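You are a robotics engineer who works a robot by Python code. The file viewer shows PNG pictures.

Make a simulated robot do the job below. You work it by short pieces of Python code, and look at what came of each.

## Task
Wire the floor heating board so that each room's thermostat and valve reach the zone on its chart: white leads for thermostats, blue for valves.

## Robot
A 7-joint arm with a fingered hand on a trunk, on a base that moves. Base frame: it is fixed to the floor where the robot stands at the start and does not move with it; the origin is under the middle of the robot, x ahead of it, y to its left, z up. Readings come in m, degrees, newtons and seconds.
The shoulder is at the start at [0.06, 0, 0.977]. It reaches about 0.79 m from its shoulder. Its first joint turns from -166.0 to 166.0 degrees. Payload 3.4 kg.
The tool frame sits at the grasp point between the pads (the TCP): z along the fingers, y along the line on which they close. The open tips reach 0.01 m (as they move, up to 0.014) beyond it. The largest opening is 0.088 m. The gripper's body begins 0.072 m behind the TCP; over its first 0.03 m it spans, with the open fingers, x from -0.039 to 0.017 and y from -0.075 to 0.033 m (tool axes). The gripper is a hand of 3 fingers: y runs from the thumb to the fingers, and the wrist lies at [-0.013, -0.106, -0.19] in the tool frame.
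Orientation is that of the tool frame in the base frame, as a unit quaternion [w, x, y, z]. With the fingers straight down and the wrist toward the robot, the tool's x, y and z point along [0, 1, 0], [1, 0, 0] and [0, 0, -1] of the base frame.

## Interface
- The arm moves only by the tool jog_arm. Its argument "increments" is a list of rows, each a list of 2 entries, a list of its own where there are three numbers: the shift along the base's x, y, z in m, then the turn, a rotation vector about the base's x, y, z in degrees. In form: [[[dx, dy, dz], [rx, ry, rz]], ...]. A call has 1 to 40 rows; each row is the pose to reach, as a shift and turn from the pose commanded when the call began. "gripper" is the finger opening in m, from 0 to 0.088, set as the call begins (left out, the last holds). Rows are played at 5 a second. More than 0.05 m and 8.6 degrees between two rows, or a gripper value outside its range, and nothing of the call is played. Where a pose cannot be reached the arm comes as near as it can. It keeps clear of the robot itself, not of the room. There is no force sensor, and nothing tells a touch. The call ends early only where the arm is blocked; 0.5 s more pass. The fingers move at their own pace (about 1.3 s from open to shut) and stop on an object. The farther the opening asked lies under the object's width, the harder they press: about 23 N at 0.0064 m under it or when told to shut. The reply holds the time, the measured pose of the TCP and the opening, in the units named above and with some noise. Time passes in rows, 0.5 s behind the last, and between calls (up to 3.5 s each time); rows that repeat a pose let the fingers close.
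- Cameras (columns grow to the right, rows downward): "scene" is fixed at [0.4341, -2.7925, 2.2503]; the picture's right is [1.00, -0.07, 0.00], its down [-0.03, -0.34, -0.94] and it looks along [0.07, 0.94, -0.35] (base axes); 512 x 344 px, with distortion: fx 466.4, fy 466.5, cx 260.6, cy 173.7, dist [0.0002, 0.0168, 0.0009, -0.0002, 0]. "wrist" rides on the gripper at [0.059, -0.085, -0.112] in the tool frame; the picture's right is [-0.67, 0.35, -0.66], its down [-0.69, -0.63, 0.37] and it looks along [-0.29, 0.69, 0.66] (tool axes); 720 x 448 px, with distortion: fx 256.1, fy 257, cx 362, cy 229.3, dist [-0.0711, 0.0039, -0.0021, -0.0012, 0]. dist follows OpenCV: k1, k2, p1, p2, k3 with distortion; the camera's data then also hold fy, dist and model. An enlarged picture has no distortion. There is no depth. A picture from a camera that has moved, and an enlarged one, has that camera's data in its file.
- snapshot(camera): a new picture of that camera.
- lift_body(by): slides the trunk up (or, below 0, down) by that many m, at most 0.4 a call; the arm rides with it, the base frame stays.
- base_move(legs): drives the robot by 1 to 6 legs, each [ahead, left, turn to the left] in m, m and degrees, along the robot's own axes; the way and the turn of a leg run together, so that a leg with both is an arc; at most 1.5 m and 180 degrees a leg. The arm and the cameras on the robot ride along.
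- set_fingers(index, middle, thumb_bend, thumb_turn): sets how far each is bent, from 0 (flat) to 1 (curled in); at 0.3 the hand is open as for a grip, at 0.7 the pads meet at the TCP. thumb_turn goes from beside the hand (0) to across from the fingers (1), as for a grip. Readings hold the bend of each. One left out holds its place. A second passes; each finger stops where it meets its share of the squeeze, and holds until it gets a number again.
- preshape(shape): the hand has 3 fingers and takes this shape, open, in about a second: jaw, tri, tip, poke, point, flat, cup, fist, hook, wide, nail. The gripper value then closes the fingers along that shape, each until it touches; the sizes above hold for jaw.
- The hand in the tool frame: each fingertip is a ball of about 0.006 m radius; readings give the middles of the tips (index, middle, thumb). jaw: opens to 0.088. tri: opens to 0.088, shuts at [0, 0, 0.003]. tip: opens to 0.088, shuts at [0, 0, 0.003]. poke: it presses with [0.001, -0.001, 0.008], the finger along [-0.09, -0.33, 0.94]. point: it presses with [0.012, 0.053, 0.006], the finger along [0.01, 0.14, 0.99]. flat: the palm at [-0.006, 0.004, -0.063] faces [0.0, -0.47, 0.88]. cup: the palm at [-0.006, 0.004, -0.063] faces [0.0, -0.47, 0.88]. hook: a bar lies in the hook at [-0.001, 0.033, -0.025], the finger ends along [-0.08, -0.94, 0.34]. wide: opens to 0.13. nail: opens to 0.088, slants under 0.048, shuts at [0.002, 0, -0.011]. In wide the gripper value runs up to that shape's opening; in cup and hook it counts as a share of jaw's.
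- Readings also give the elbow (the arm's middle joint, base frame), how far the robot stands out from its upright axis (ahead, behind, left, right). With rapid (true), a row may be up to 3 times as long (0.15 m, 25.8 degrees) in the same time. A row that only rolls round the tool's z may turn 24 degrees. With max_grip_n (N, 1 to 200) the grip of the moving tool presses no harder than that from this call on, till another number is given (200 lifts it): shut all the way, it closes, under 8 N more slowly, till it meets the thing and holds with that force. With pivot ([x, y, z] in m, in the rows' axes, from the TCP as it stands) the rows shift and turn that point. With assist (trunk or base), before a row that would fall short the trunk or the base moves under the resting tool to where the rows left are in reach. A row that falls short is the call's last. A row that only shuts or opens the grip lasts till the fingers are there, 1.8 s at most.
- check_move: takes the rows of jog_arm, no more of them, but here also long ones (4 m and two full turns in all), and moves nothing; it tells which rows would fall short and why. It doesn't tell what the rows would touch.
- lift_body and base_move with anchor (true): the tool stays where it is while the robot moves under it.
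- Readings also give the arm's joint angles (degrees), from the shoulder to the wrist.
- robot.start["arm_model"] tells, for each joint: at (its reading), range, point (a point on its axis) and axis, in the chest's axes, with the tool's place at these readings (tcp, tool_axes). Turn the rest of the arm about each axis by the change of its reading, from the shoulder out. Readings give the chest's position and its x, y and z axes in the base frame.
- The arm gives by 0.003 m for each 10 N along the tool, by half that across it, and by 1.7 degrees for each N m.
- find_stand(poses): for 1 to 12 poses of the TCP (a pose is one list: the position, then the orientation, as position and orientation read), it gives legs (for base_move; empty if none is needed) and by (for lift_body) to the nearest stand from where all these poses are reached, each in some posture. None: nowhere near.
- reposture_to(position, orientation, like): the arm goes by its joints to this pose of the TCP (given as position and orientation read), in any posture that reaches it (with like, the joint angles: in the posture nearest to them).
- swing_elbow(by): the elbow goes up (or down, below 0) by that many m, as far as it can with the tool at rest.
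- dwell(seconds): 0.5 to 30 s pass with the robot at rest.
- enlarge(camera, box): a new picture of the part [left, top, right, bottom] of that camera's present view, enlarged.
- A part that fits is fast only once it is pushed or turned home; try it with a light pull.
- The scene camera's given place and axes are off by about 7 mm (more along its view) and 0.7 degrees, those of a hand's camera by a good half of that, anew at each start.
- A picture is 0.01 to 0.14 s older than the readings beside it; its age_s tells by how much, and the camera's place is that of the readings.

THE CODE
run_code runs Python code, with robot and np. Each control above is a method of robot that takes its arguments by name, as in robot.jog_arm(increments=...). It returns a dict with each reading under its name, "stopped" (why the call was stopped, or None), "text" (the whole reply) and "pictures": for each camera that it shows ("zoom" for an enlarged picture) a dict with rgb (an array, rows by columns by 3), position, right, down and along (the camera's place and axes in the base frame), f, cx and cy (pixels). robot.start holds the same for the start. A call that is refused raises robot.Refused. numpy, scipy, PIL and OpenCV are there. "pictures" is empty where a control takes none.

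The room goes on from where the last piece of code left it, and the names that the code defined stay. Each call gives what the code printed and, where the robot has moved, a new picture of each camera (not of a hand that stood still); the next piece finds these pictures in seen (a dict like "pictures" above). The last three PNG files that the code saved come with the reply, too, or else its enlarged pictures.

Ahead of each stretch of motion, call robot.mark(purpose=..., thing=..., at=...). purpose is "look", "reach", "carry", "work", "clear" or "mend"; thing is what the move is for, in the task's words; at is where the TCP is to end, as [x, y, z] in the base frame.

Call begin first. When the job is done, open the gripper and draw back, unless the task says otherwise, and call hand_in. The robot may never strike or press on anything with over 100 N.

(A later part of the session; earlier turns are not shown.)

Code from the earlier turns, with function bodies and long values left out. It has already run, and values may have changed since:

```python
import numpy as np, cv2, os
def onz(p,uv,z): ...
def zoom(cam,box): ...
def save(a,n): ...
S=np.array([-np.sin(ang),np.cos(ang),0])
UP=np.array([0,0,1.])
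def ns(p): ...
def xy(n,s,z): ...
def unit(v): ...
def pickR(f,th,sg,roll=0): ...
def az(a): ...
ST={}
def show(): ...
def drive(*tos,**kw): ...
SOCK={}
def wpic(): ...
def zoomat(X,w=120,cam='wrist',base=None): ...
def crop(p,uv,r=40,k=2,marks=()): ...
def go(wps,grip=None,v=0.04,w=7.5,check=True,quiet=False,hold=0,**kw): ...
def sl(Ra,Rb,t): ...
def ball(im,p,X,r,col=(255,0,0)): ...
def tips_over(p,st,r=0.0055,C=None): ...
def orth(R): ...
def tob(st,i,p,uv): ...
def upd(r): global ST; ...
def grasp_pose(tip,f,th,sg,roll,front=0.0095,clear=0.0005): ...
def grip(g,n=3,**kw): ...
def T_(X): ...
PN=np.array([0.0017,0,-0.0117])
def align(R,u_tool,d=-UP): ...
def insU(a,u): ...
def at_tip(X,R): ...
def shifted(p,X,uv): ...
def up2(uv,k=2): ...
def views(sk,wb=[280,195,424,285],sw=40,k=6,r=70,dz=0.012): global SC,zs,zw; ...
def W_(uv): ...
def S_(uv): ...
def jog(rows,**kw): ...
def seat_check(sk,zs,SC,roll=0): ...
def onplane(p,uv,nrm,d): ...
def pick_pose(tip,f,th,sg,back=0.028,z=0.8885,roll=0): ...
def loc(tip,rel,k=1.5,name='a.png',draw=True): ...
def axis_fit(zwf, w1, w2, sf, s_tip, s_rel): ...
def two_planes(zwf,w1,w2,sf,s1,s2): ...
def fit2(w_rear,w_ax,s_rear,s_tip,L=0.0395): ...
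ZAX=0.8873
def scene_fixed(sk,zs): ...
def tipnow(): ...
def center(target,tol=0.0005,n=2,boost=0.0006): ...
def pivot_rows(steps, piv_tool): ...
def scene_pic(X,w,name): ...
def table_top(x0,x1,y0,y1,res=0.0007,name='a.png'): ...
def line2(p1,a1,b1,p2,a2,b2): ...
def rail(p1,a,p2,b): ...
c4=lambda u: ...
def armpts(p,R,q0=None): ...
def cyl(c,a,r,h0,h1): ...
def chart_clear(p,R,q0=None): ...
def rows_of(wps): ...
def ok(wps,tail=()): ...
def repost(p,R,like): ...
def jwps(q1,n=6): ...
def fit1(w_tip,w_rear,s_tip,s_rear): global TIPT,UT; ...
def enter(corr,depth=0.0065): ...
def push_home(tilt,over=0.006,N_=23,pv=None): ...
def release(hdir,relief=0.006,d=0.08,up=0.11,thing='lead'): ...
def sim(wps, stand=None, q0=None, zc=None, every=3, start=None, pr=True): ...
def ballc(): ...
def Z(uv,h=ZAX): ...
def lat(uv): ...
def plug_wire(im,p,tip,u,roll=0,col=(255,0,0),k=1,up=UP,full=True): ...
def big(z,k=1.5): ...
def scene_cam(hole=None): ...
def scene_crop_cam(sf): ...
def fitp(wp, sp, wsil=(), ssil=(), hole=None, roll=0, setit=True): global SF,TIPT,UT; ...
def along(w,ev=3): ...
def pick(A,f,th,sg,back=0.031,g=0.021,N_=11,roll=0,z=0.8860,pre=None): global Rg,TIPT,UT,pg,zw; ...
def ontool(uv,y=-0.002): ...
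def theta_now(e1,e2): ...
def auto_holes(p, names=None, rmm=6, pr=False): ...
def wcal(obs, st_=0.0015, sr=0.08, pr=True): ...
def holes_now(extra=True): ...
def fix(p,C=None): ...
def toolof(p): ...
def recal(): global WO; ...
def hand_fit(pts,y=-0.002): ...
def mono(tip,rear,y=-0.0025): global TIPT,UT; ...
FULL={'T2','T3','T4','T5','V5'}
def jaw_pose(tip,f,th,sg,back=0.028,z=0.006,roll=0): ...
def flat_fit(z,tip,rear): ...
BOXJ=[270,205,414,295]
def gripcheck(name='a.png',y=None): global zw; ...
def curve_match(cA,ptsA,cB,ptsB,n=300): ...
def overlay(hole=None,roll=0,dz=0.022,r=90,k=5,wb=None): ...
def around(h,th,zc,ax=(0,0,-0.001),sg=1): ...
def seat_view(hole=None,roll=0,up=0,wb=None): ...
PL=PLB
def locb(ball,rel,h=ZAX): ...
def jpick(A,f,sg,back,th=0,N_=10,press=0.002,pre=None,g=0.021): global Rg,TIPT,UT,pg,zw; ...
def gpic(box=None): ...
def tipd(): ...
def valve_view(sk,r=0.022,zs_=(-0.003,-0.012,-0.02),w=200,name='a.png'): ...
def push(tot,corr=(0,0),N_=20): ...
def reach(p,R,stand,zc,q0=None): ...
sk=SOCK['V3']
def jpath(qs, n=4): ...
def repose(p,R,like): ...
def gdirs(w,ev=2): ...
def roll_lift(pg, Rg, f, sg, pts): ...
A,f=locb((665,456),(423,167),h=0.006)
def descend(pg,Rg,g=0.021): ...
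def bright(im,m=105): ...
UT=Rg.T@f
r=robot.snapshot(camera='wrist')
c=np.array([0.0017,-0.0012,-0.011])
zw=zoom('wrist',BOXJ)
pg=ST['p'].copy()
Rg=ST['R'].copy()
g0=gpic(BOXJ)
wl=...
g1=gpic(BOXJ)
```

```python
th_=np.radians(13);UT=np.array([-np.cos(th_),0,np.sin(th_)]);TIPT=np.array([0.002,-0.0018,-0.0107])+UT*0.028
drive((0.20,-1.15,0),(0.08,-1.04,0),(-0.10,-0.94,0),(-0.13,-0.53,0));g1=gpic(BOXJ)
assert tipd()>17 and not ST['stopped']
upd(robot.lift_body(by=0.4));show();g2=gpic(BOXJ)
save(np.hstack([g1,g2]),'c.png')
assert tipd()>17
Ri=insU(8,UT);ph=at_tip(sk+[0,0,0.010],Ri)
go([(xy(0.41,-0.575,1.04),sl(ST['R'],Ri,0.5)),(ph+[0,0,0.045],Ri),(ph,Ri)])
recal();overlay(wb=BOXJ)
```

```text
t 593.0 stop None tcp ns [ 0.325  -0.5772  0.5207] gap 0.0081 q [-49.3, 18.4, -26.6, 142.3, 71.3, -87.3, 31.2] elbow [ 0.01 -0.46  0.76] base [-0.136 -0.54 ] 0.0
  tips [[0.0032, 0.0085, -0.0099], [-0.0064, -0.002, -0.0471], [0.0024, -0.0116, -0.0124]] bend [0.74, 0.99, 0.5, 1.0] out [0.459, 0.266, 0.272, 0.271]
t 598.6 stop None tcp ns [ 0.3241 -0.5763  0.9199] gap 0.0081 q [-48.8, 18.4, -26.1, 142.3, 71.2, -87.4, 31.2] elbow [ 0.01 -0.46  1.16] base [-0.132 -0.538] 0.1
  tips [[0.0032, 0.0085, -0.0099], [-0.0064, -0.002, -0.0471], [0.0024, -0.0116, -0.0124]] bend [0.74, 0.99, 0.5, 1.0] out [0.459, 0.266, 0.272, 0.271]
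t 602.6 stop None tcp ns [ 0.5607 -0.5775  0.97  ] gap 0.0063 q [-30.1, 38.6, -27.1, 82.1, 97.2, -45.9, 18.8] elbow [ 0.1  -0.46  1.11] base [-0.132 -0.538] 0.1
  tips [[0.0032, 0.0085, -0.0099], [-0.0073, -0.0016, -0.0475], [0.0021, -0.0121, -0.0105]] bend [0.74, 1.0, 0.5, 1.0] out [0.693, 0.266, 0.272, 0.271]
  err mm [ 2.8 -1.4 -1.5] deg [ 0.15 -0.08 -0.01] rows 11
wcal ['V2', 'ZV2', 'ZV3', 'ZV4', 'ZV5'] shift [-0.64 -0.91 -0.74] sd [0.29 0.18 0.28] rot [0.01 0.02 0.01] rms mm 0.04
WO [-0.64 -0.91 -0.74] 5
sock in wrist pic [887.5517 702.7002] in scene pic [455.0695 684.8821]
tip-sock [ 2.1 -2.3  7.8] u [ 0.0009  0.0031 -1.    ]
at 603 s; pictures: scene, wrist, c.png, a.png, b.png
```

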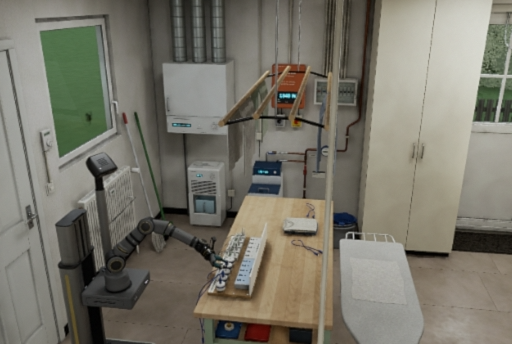

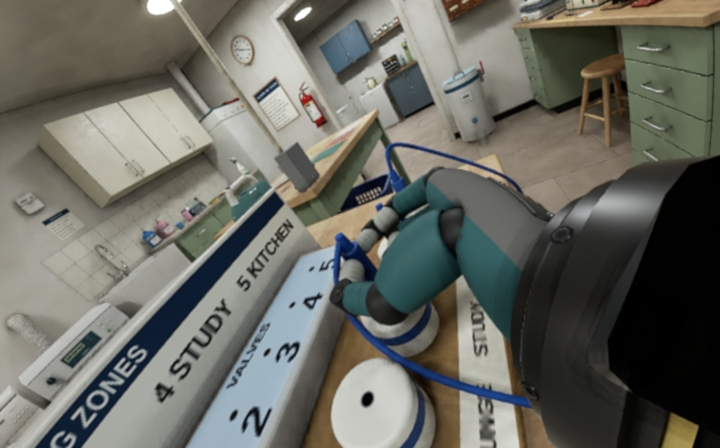

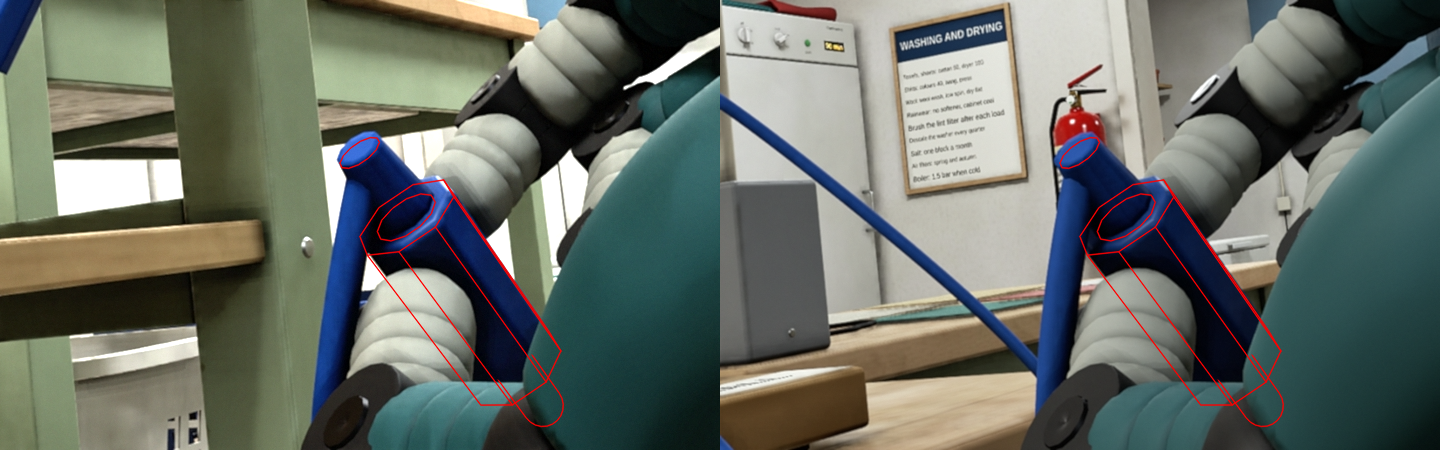

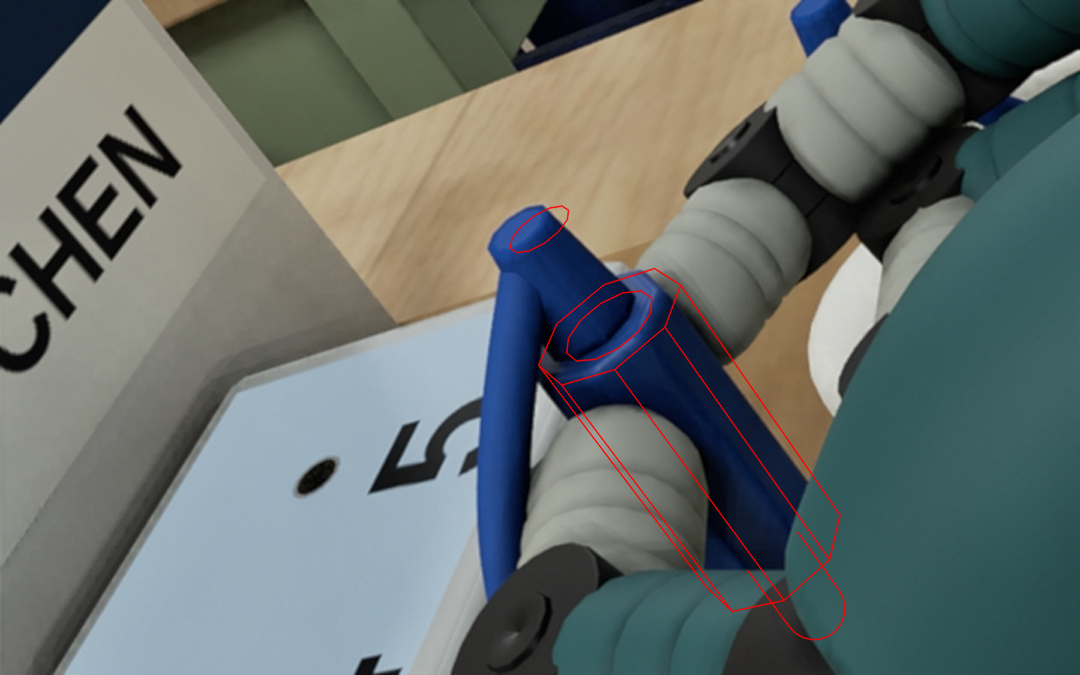

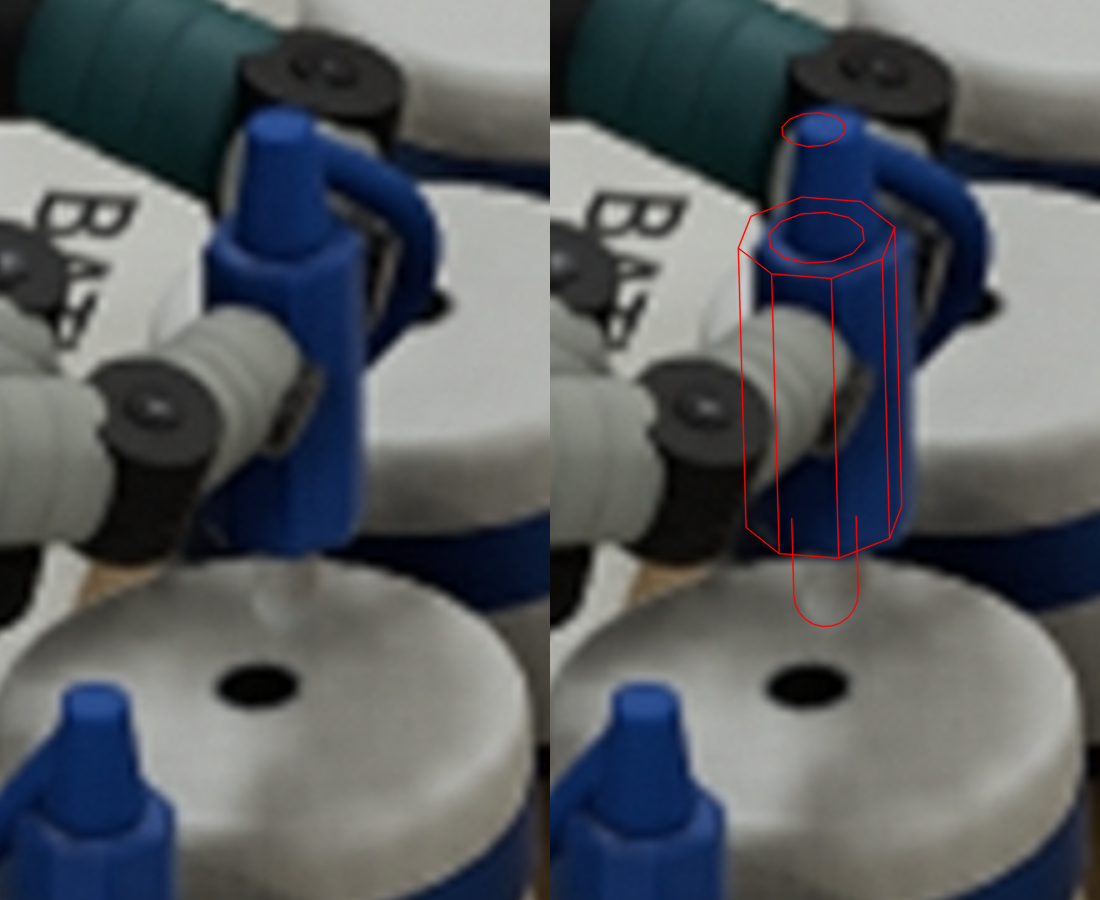

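```python
T,u=fitp(dict(rel=(522,231),rear=(598,331)),dict(ball=(486,595),rear=(483,238),rel=(480,127)),wsil=[[(692,318),(803,484),(549,393),(570,418)]],hole=(458,686))
assert u[2]<-0.99
Ri=align(ST['R'],UT);ph=at_tip(sk+[0,0,0.003],Ri)
go([(ph,Ri)],v=0.008,w=4)
recal();overlay(hole=(458,686),wb=BOXJ)
```

```text
res [-0.   0.4  2.5 -1.4  1.4  0.2  0.1  0.5 -1.1  1.  -0.6  3.5 -1.8 -0.1 -1.5 -0.3]
u ns [-0.0089  0.0073 -0.9999] u tool [-0.9766 -0.0028  0.2149] th 12.4 tip tool [-25.1  -1.6  -3.4] tip-sock [ 3.1 -2.6  7.7] sd [0.28 0.47 0.2 ]
t 607.0 stop None tcp ns [ 0.5556 -0.5755  0.9651] gap 0.0063 q [-31.3, 38.7, -27.6, 83.6, 95.6, -46.6, 21.4] elbow [ 0.09 -0.46  1.11] base [-0.132 -0.538] 0.1
  tips [[0.0032, 0.0085, -0.0099], [-0.0073, -0.0016, -0.0475], [0.0021, -0.0121, -0.0105]] bend [0.74, 1.0, 0.5, 1.0] out [0.689, 0.266, 0.272, 0.271]
  err mm [-1.1  0.1  0.5] deg [-0.2  -0.03 -0.01] rows 1
wcal ['V2', 'ZV2', 'ZV3', 'ZV4', 'ZV5'] shift [ 0.85  0.75 -0.13] sd [0.31 0.19 0.28] rot [0.02 0.   0.06] rms mm 0.06
WO [ 0.21 -0.16 -0.87] 5
sock in wrist pic [835.5474 646.0468] in scene pic [455.0695 684.8821]
tip-sock [-0.3  0.7  3.3] u [ 0.0015 -0.0032 -1.    ]
at 607 s; pictures: scene, wrist, a.png, b.png
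```

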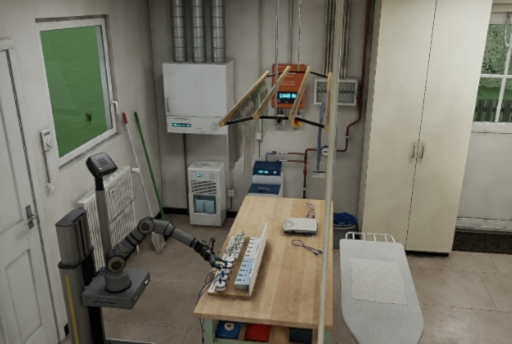

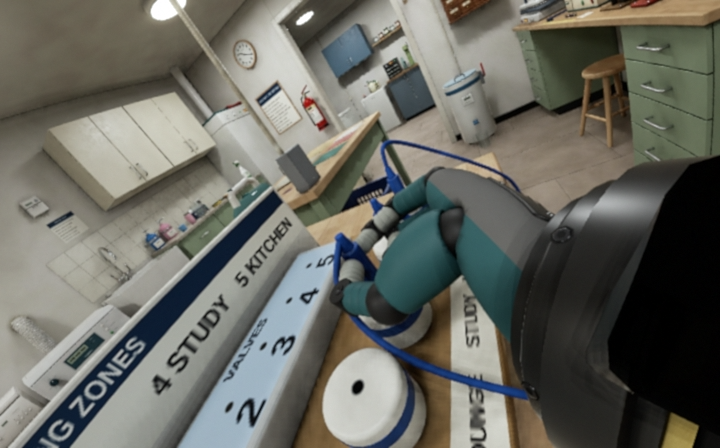

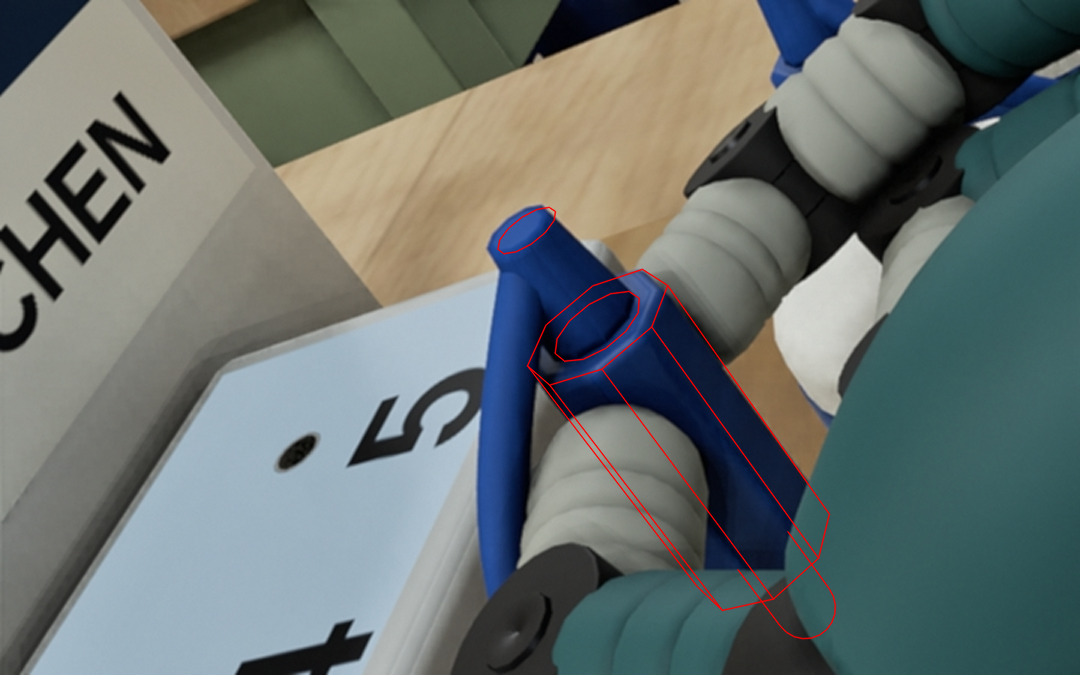

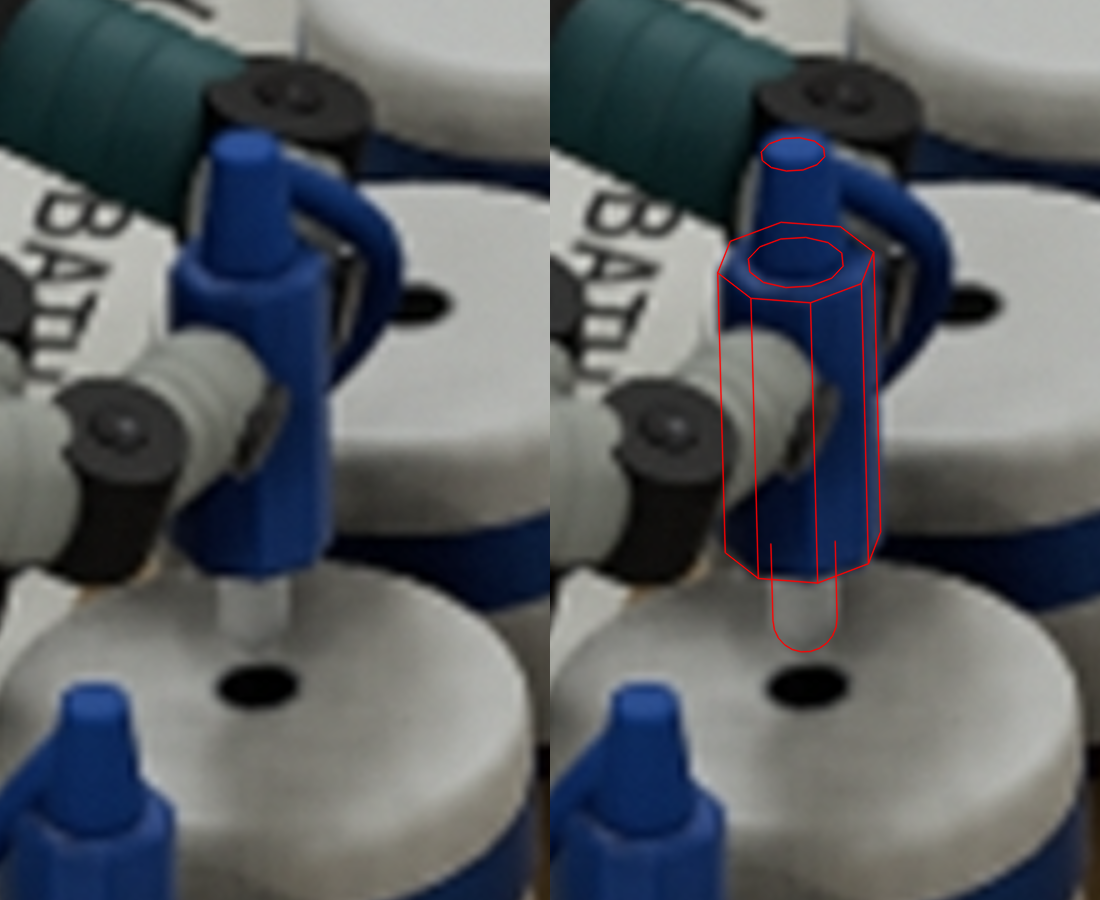

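```python
robot.mark(purpose='work',thing='blue plug into valve 3 (STUDY) socket',at=(ST['p']-[0,0,0.013]).tolist())
sh=enter((0.3,-0.6),depth=0.006)
recal();overlay(hole=(458,686),wb=BOXJ)
```

```text
entered: short by mm 0.7 tip-sock [-1.3  0.2 -5.2]
wcal ['V2', 'ZV2', 'ZV3', 'ZV4', 'ZV5'] shift [ 0.17 -0.24  0.92] sd [0.32 0.2  0.27] rot [-0.02 -0.    0.02] rms mm 0.03
WO [ 0.38 -0.4   0.05] 5
sock in wrist pic [783.1048 599.0644] in scene pic [455.0695 684.8821]
tip-sock [-1.1 -0.3 -4.2] u [ 0.0016 -0.0011 -1.    ]
at 609 s; pictures: scene, wrist, a.png, b.png
```

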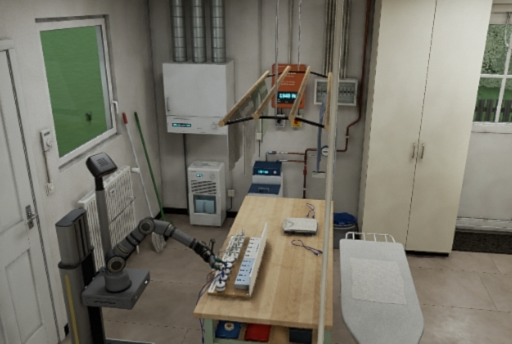

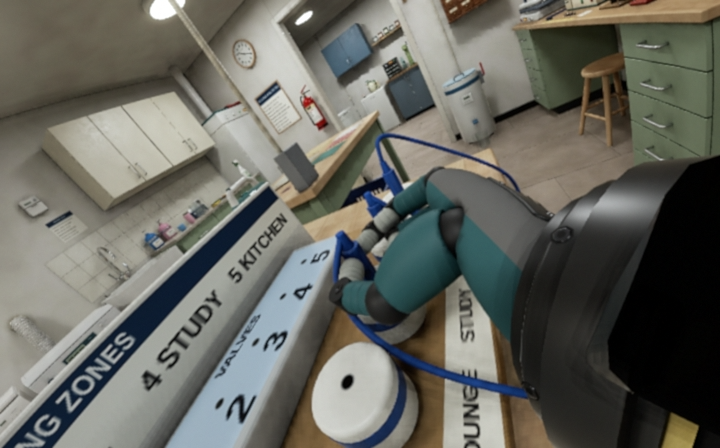

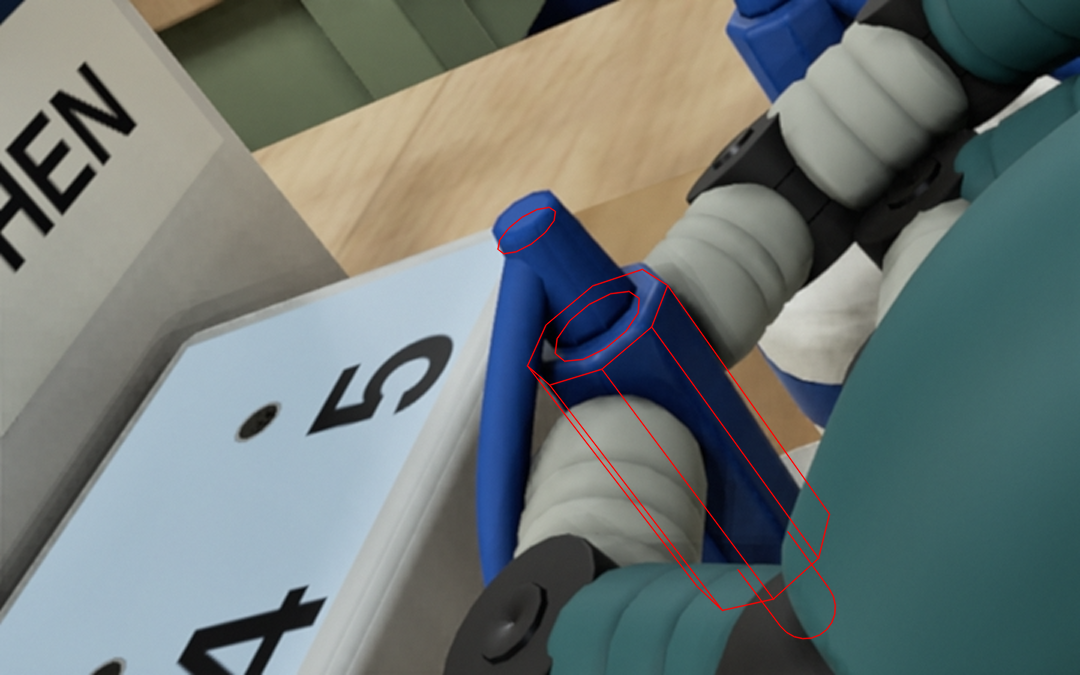

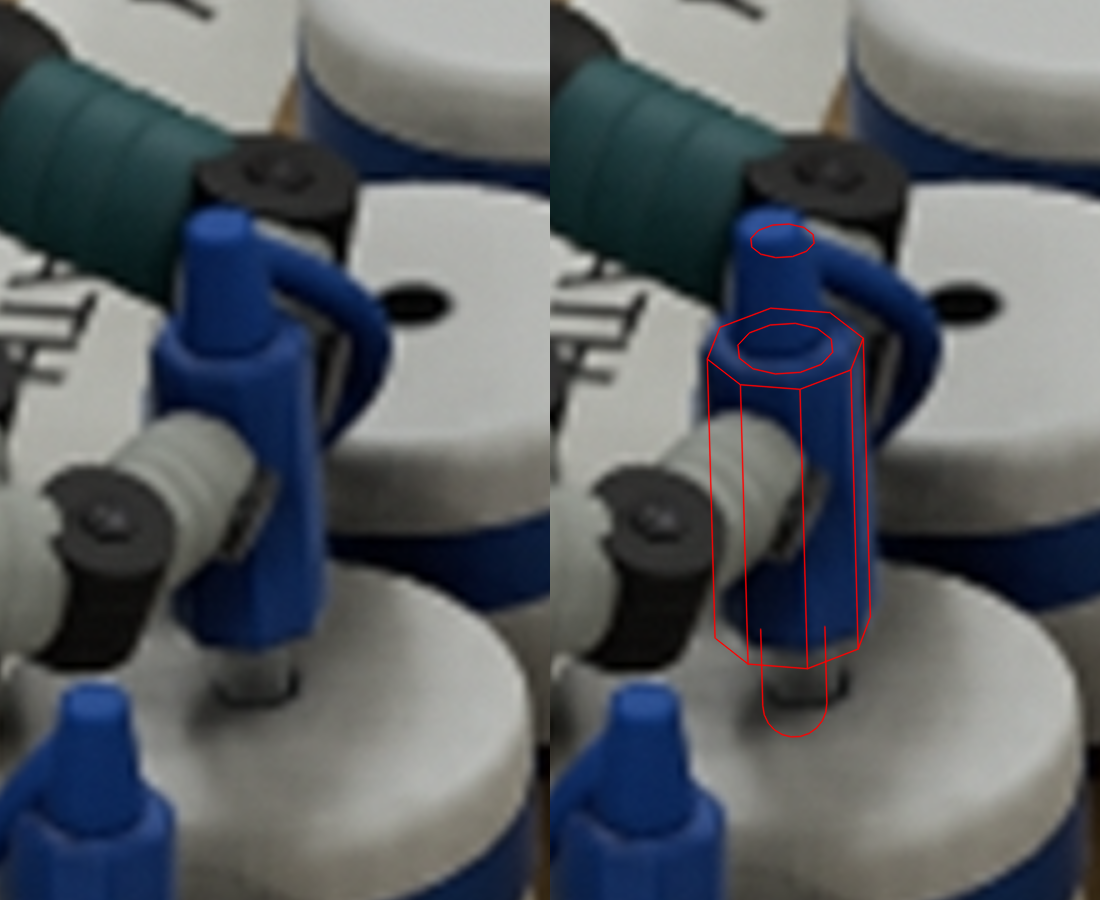

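```python
push(0.0135,(2.6,0.2))
recal();seat_view(hole=(458,686),wb=BOXJ)
```

```text
t 613.7 stop None tcp ns [ 0.5573 -0.5757  0.9491] gap 0.0061 q [-31.0, 41.2, -27.5, 83.4, 94.5, -46.6, 24.5] elbow [ 0.1  -0.45  1.1 ] base [-0.132 -0.538] 0.1
  tips [[0.0032, 0.0077, -0.01], [-0.0072, -0.002, -0.0487], [0.0027, -0.011, -0.0111]] bend [0.74, 1.0, 0.5, 1.0] out [0.69, 0.266, 0.272, 0.271]
moved [ 1.7  0.2 -8.3]
wcal ['V2', 'ZV2', 'ZV3', 'ZV4', 'ZV5'] shift [ 0.52  0.6  -0.45] sd [0.32 0.2  0.26] rot [ 0.04  0.01 -0.02] rms mm 0.05
WO [ 0.9  0.2 -0.4] 5
sock in wrist pic [754.5453 514.537 ] in scene pic [455.0695 684.8821]
at 614 s; pictures: scene, wrist, a.png, b.png
```

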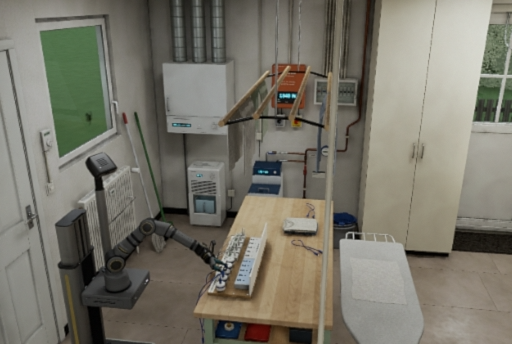

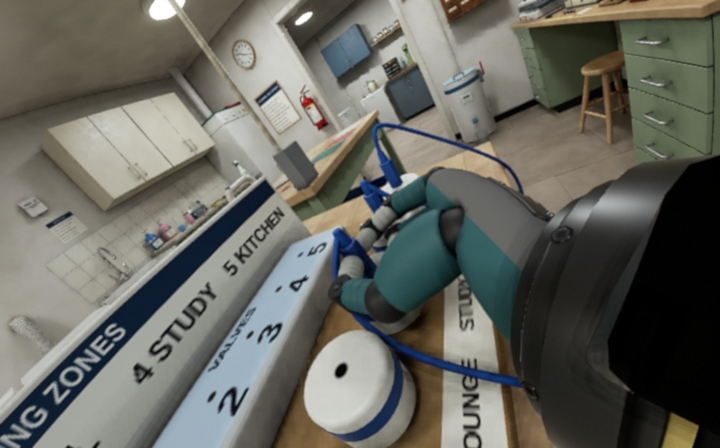

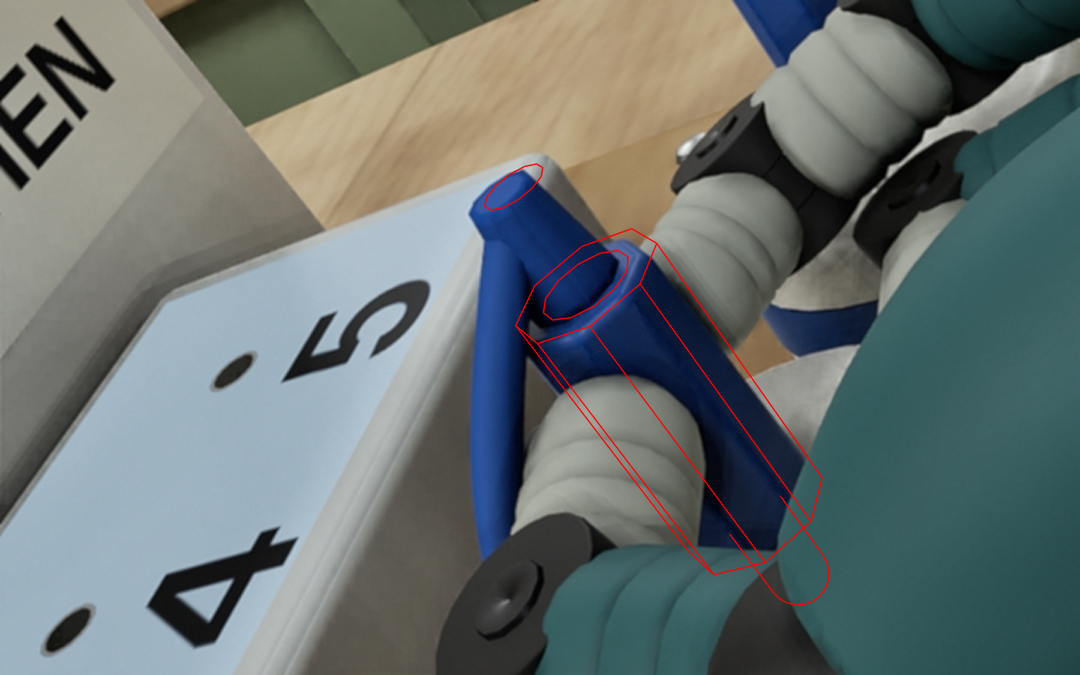

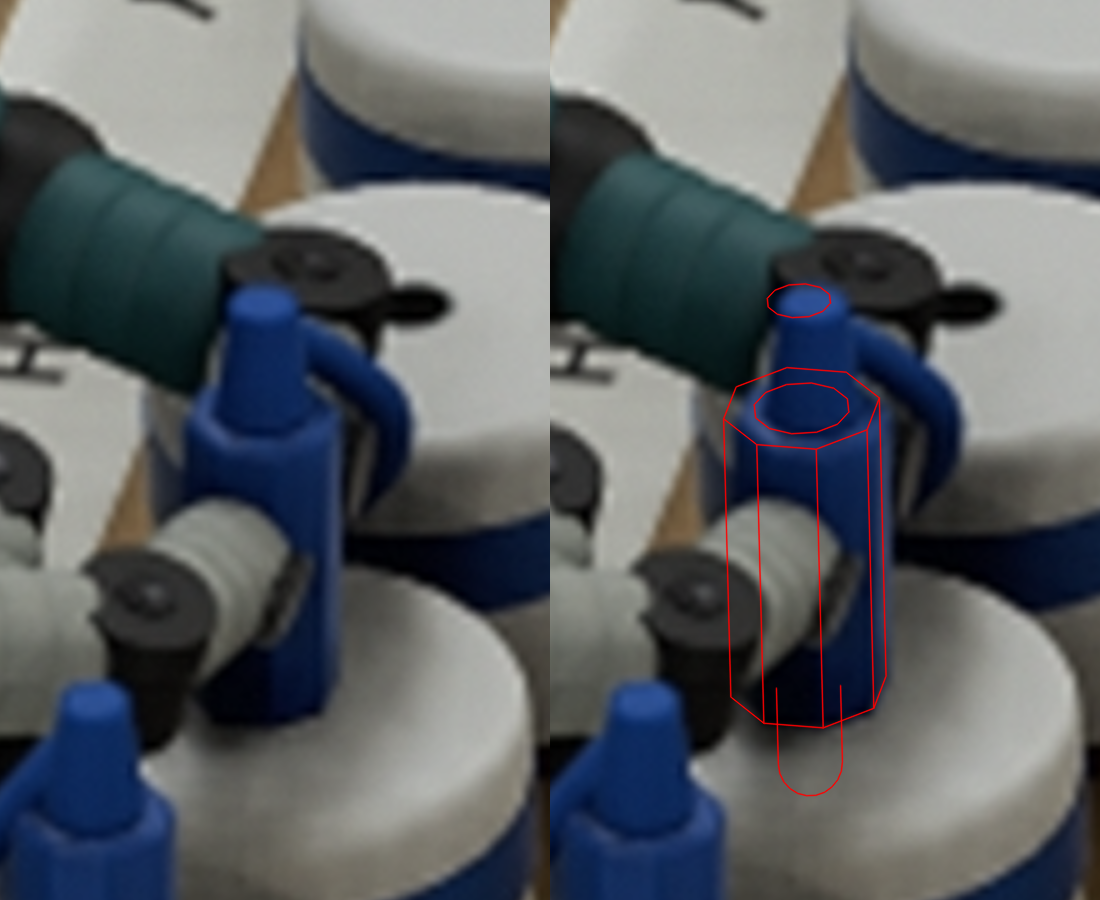

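```python
release(8,relief=0.005,d=0.07,up=0.11,thing='blue lead at valve 3')
FULL.add('V3');seat_view(hole=(458,686),wb=BOXJ)
s=scene_pic(xy(0.93,-0.15,0.885),70,'a.png')
zs=zoom('scene',[180,225,290,299]);save(cv2.resize(zs['rgb'],None,fx=2,fy=2,interpolation=cv2.INTER_CUBIC),'c.png')
```

```text
t 617.0 stop None tcp ns [ 0.4896 -0.5628  1.0579] gap 0.0238 q [-38.3, 17.3, -27.3, 95.6, 95.0, -54.0, 11.0] elbow [ 0.02 -0.49  1.16] base [-0.132 -0.538] 0.1
  tips [[0.0018, 0.0178, -0.0111], [-0.0074, -0.0028, -0.0406], [0.0018, -0.0178, -0.0109]] bend [0.71, 0.93, 0.5, 1.0] out [0.623, 0.266, 0.272, 0.271]
  err mm [ 1.2  2.6 -0.5] deg [-0.21  0.3   0.05] rows 7
sock in wrist pic [ 749.0038 1140.1111] in scene pic [455.0695 684.8821]
at 617 s; pictures: scene, wrist, b.png, a.png, c.png
```

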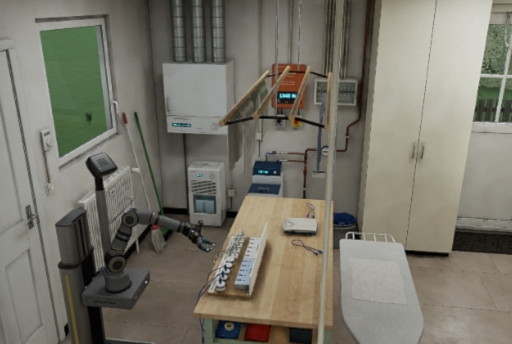

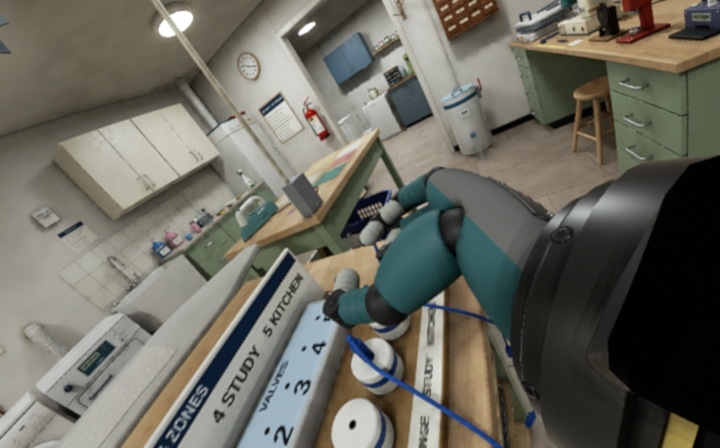

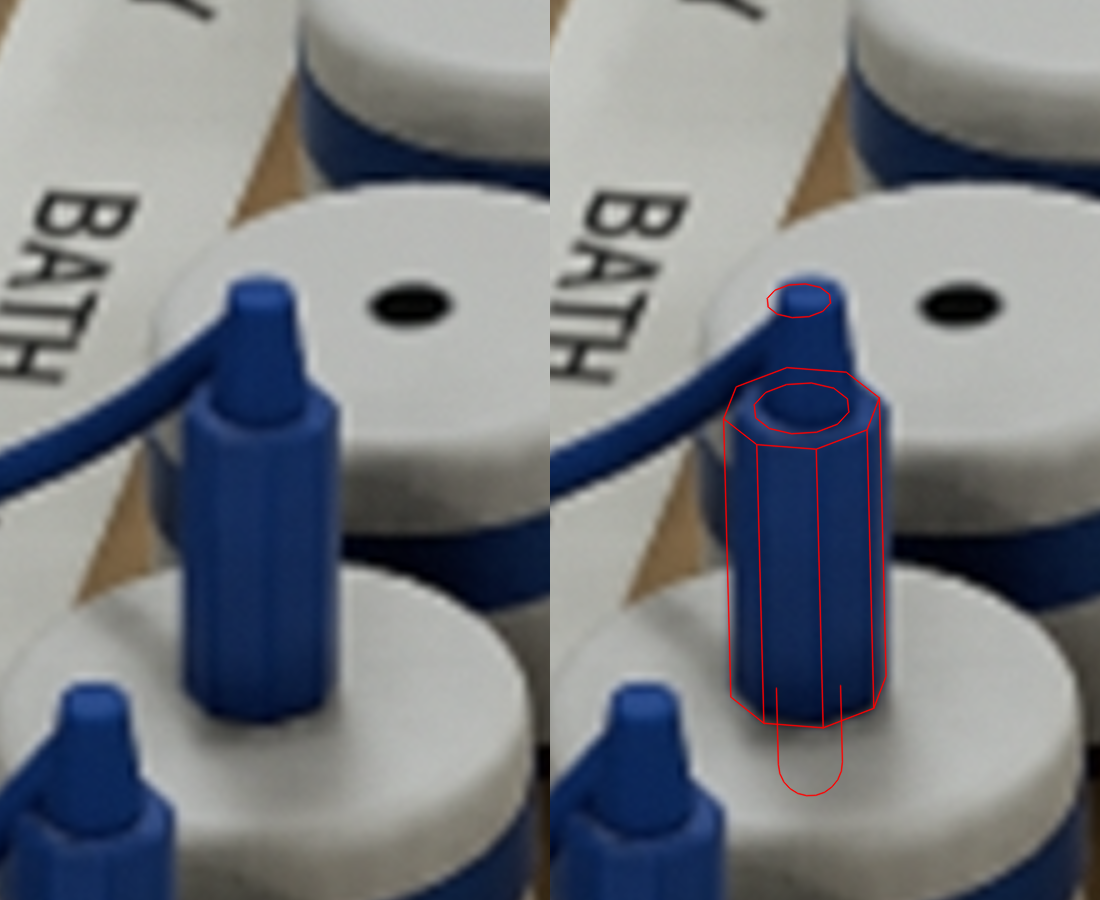

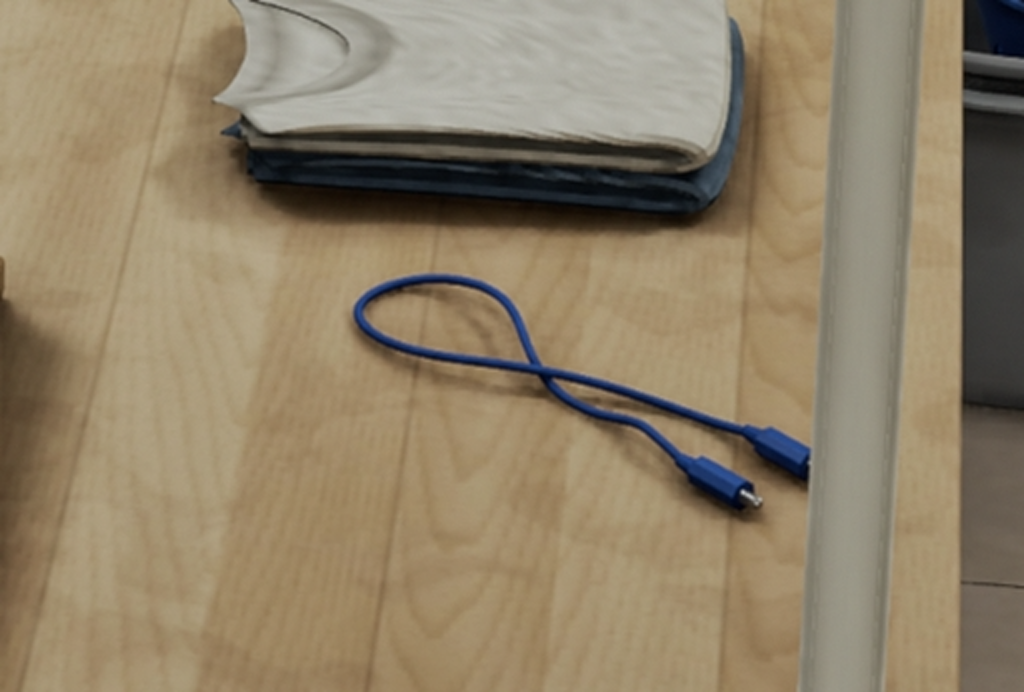

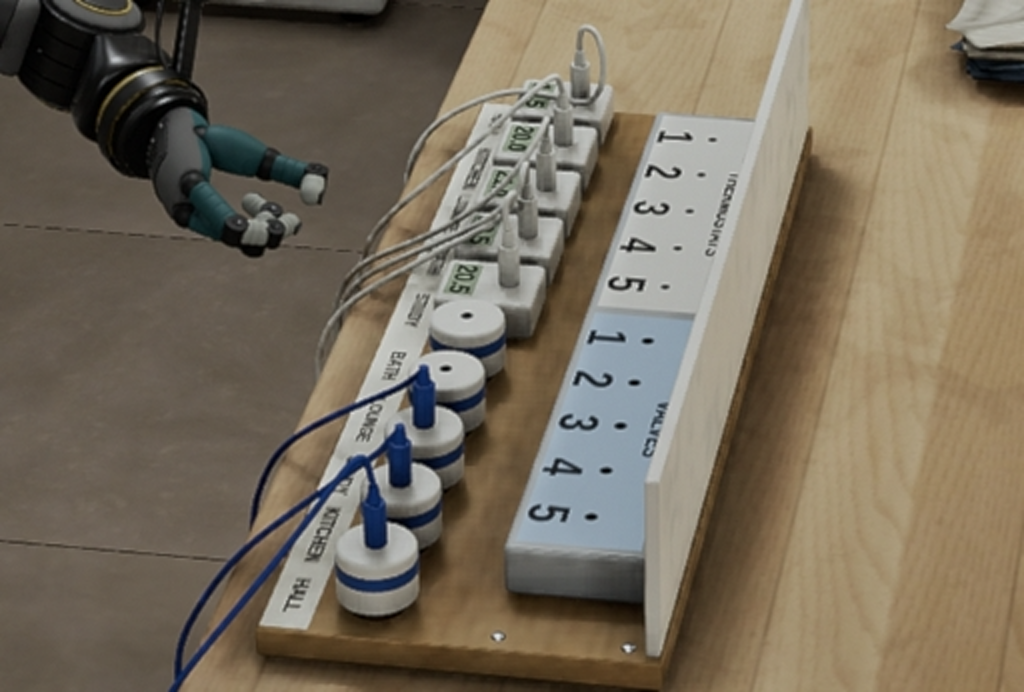

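```python
HOLE={'V5':(460,696),'V4':(458,693),'V3':(458,686),'T1':(453,656)}
ims=[];sk0=sk
for k_ in ('V3','V4','V5'):
    sk=SOCK[k_];views(sk,wb=BOXJ,dz=0.022,r=90,k=5);sf=scene_cam(HOLE[k_]);im=np.clip(crop(zs,*SC).astype(float)*1.5,0,255).astype(np.uint8)
    ims.append(plug_wire(im.copy(),scene_crop_cam(sf),sk-[0,0,PL['pin']],-UP,0)[220:800,330:590]);ims.append(im[220:800,330:590])
sk=sk0;save(np.hstack(ims),'b.png')
recal();zw=zoomat(sk+[0,0,0.015],80);save(plug_wire(bright(big(zw),130),fix(zw),sk-[0,0,PL['pin']],-UP,0,k=1.5),'a.png');save(bright(big(zw),130),'c.png')
```

```text
sock in wrist pic [ 749.0038 1140.1111] in scene pic [455.0695 684.8821]
sock in wrist pic [835.9671 761.0504] in scene pic [456.2446 690.5408]
sock in wrist pic [899.1483 485.1151] in scene pic [457.2422 695.3204]
wcal ['V2', 'ZV2', 'ZV3', 'ZV4', 'ZV5'] shift [-0.11 -0.25 -0.2 ] sd [0.39 0.26 0.44] rot [0.   0.01 0.05] rms mm 0.05
WO [ 0.78 -0.05 -0.6 ] 5
at 617 s; pictures: b.png, a.png, c.png
```

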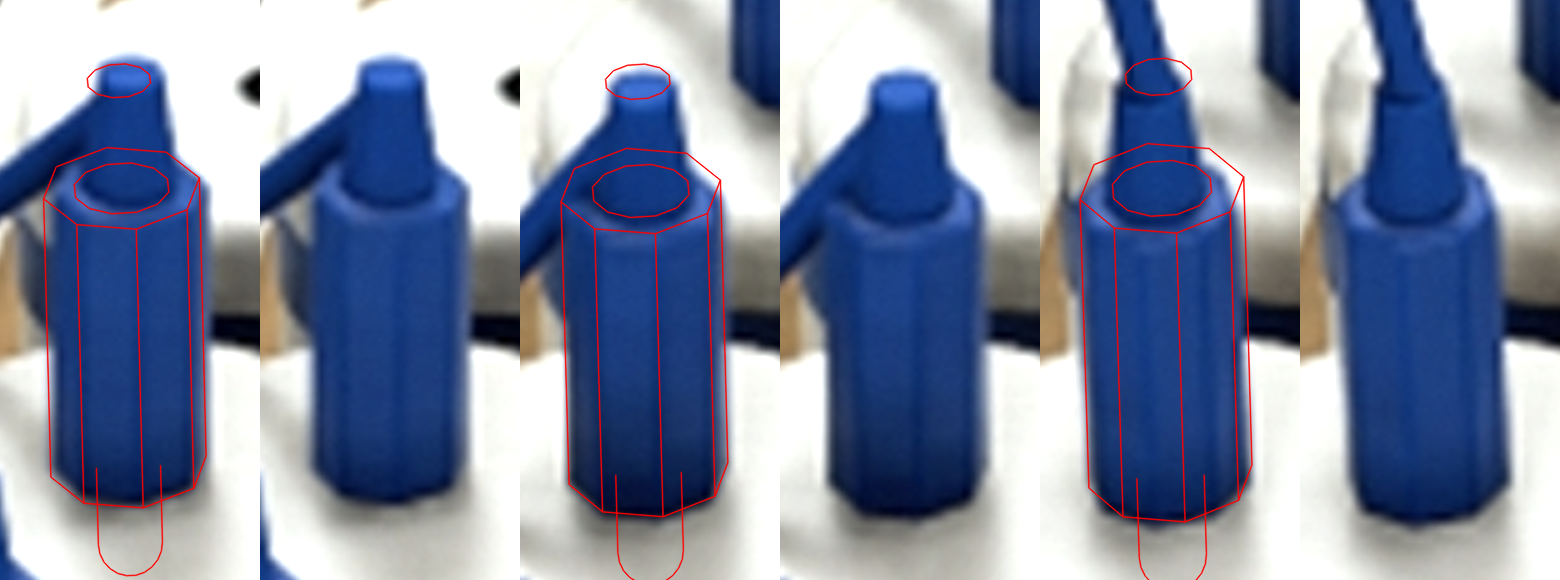

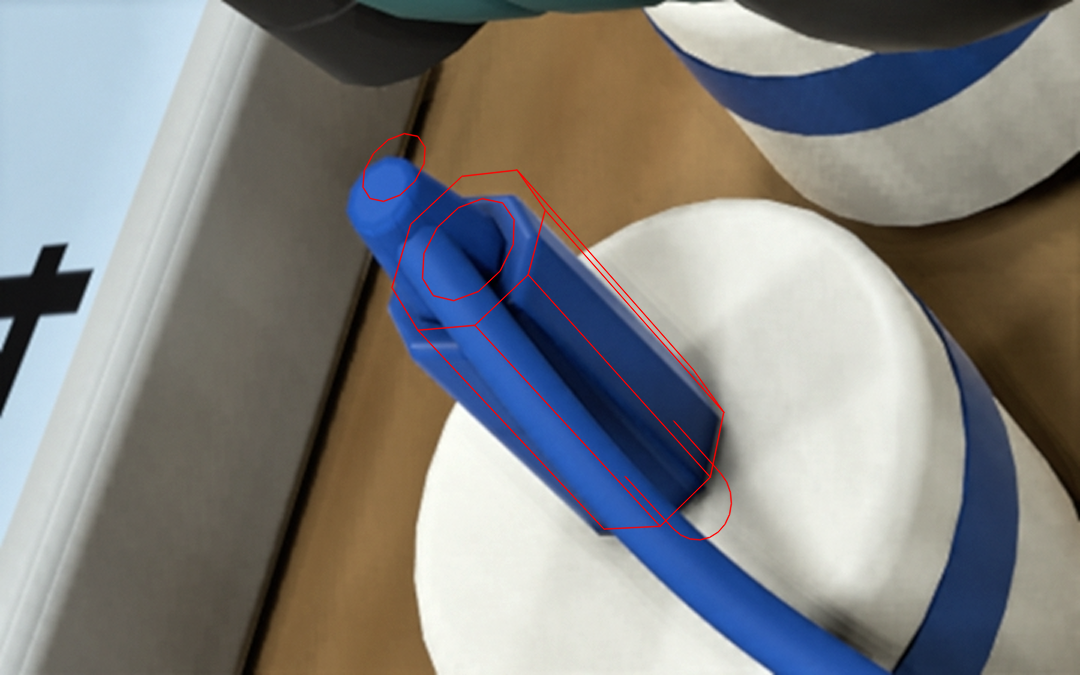

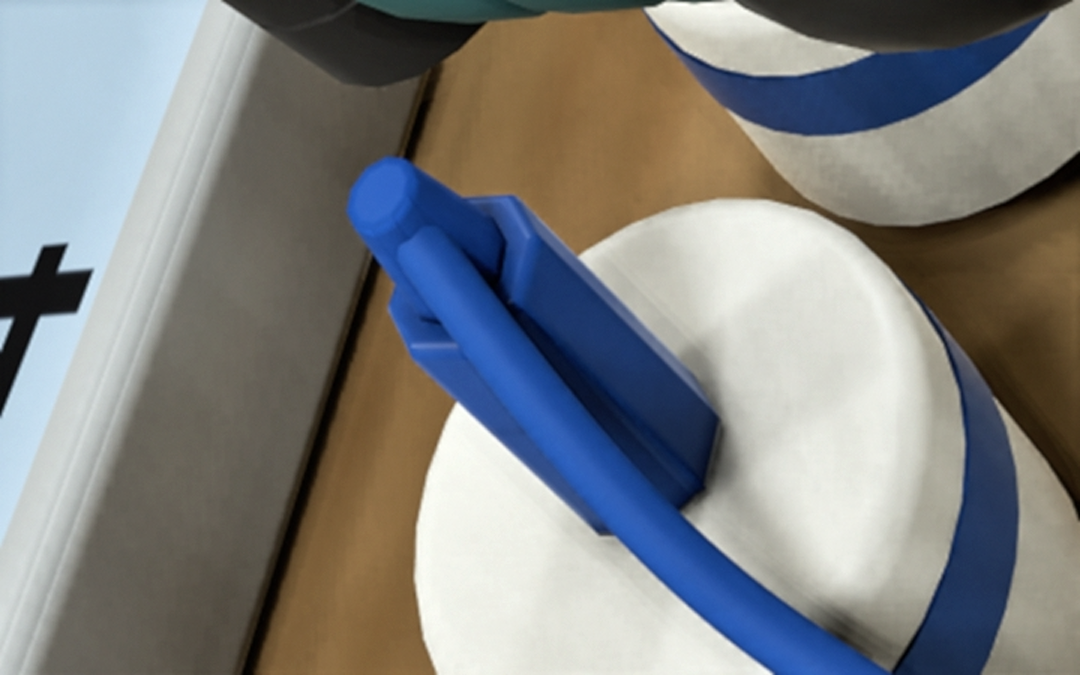

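```python
WO=np.zeros(3);ST['p'],ST['R']=toolof(wpic())
sf=scene_fixed(SOCK['V5'],s)
A=onz(sf,up2((760,502)),ZAX);B=onz(sf,up2((680,460)),ZAX);f=unit(A-B);print(ns(A),np.linalg.norm(A-B),ns(f))
for px in [(357,310),(380,290),(430,278),(500,295),(540,370),(450,357),(385,340),(255,182),(700,212),(215,100)]: print(px,ns(onz(sf,up2(px),0.884)).round(3))
Rk=pickR(-S,25,-1);pk=xy(0.87,-0.125,0.93)-Rk@PN
st=(0.222,-0.20,0)
r_=reach(pk,Rk,st,1.10,[0,60,0,60,15,15,-65]);print(r_)
sim([(xy(0.87,-0.16,1.08),sl(ST['R'],Rk,0.6)),(pk,Rk)],stand=st,zc=1.10,every=2)
```

```text
[ 1.0277 -0.2598  0.8873] 0.042817051393300595 [ 0.7494 -0.6621  0.    ]
(357, 310) [ 0.859 -0.121  0.884]
(380, 290) [ 0.867 -0.102  0.884]
(430, 278) [ 0.887 -0.089  0.884]
(500, 295) [ 0.917 -0.099  0.884]
(540, 370) [ 0.937 -0.161  0.884]
(450, 357) [ 0.9   -0.155  0.884]
(385, 340) [ 0.872 -0.145  0.884]
(255, 182) [ 0.807 -0.013  0.884]
(700, 212) [ 0.998 -0.013  0.884]
(215, 100) [0.783 0.061 0.884]
([-44.0, 60.0, -47.0, 73.0, 10.0, 28.0, 11.0], np.float64(0.0), np.float64(0.0), 'elb', [0.47, -0.05, 1.21], 'wr', [0.76, -0.06, 1.1])
0 [-38.  17. -27.  96.  94. -53.   9.] err 0.000 elb [ 0.38 -0.15  1.34] wr [ 0.67 -0.09  1.26]
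2 [-38.  17. -27.  98.  92. -48.   0.] err 0.000 elb [ 0.37 -0.15  1.34] wr [ 0.67 -0.1   1.25]
4 [-37.  17. -26.  99.  91. -43. -11.] err 0.000 elb [ 0.38 -0.15  1.34] wr [ 0.67 -0.1   1.24]
6 [-35.  19. -26.  99.  92. -37. -25.] err 0.000 elb [ 0.38 -0.15  1.34] wr [ 0.67 -0.11  1.23]
8 [-33.  21. -24.  98.  96. -32. -40.] err 0.000 elb [ 0.39 -0.14  1.33] wr [ 0.68 -0.11  1.22]
10 [-30.  24. -21.  96. 102. -28. -59.] err 0.000 elb [ 0.41 -0.14  1.32] wr [ 0.69 -0.11  1.21]
12 [-26.  28. -16.  92. 111. -27. -79.] err 0.000 elb [ 0.42 -0.14  1.31] wr [ 0.71 -0.1   1.19]
14 [-21.  34. -10.  88. 117. -28. -99.] err 0.000 elb [ 0.45 -0.14  1.3 ] wr [ 0.73 -0.09  1.17]
16 [ -18.   41.   -4.   81.  121.  -32. -116.] err 0.000 elb [ 0.47 -0.14  1.27] wr [ 0.74 -0.08  1.14]
18 [ -16.   49.    0.   75.  123.  -36. -129.] err 0.000 elb [ 0.49 -0.14  1.25] wr [ 0.76 -0.07  1.1 ]
19 [ -15.   50.    1.   73.  124.  -37. -132.] err 0.000 elb [ 0.5  -0.14  1.24] wr [ 0.76 -0.06  1.1 ]
at 617 s; pictures: none, as the robot has not moved
```

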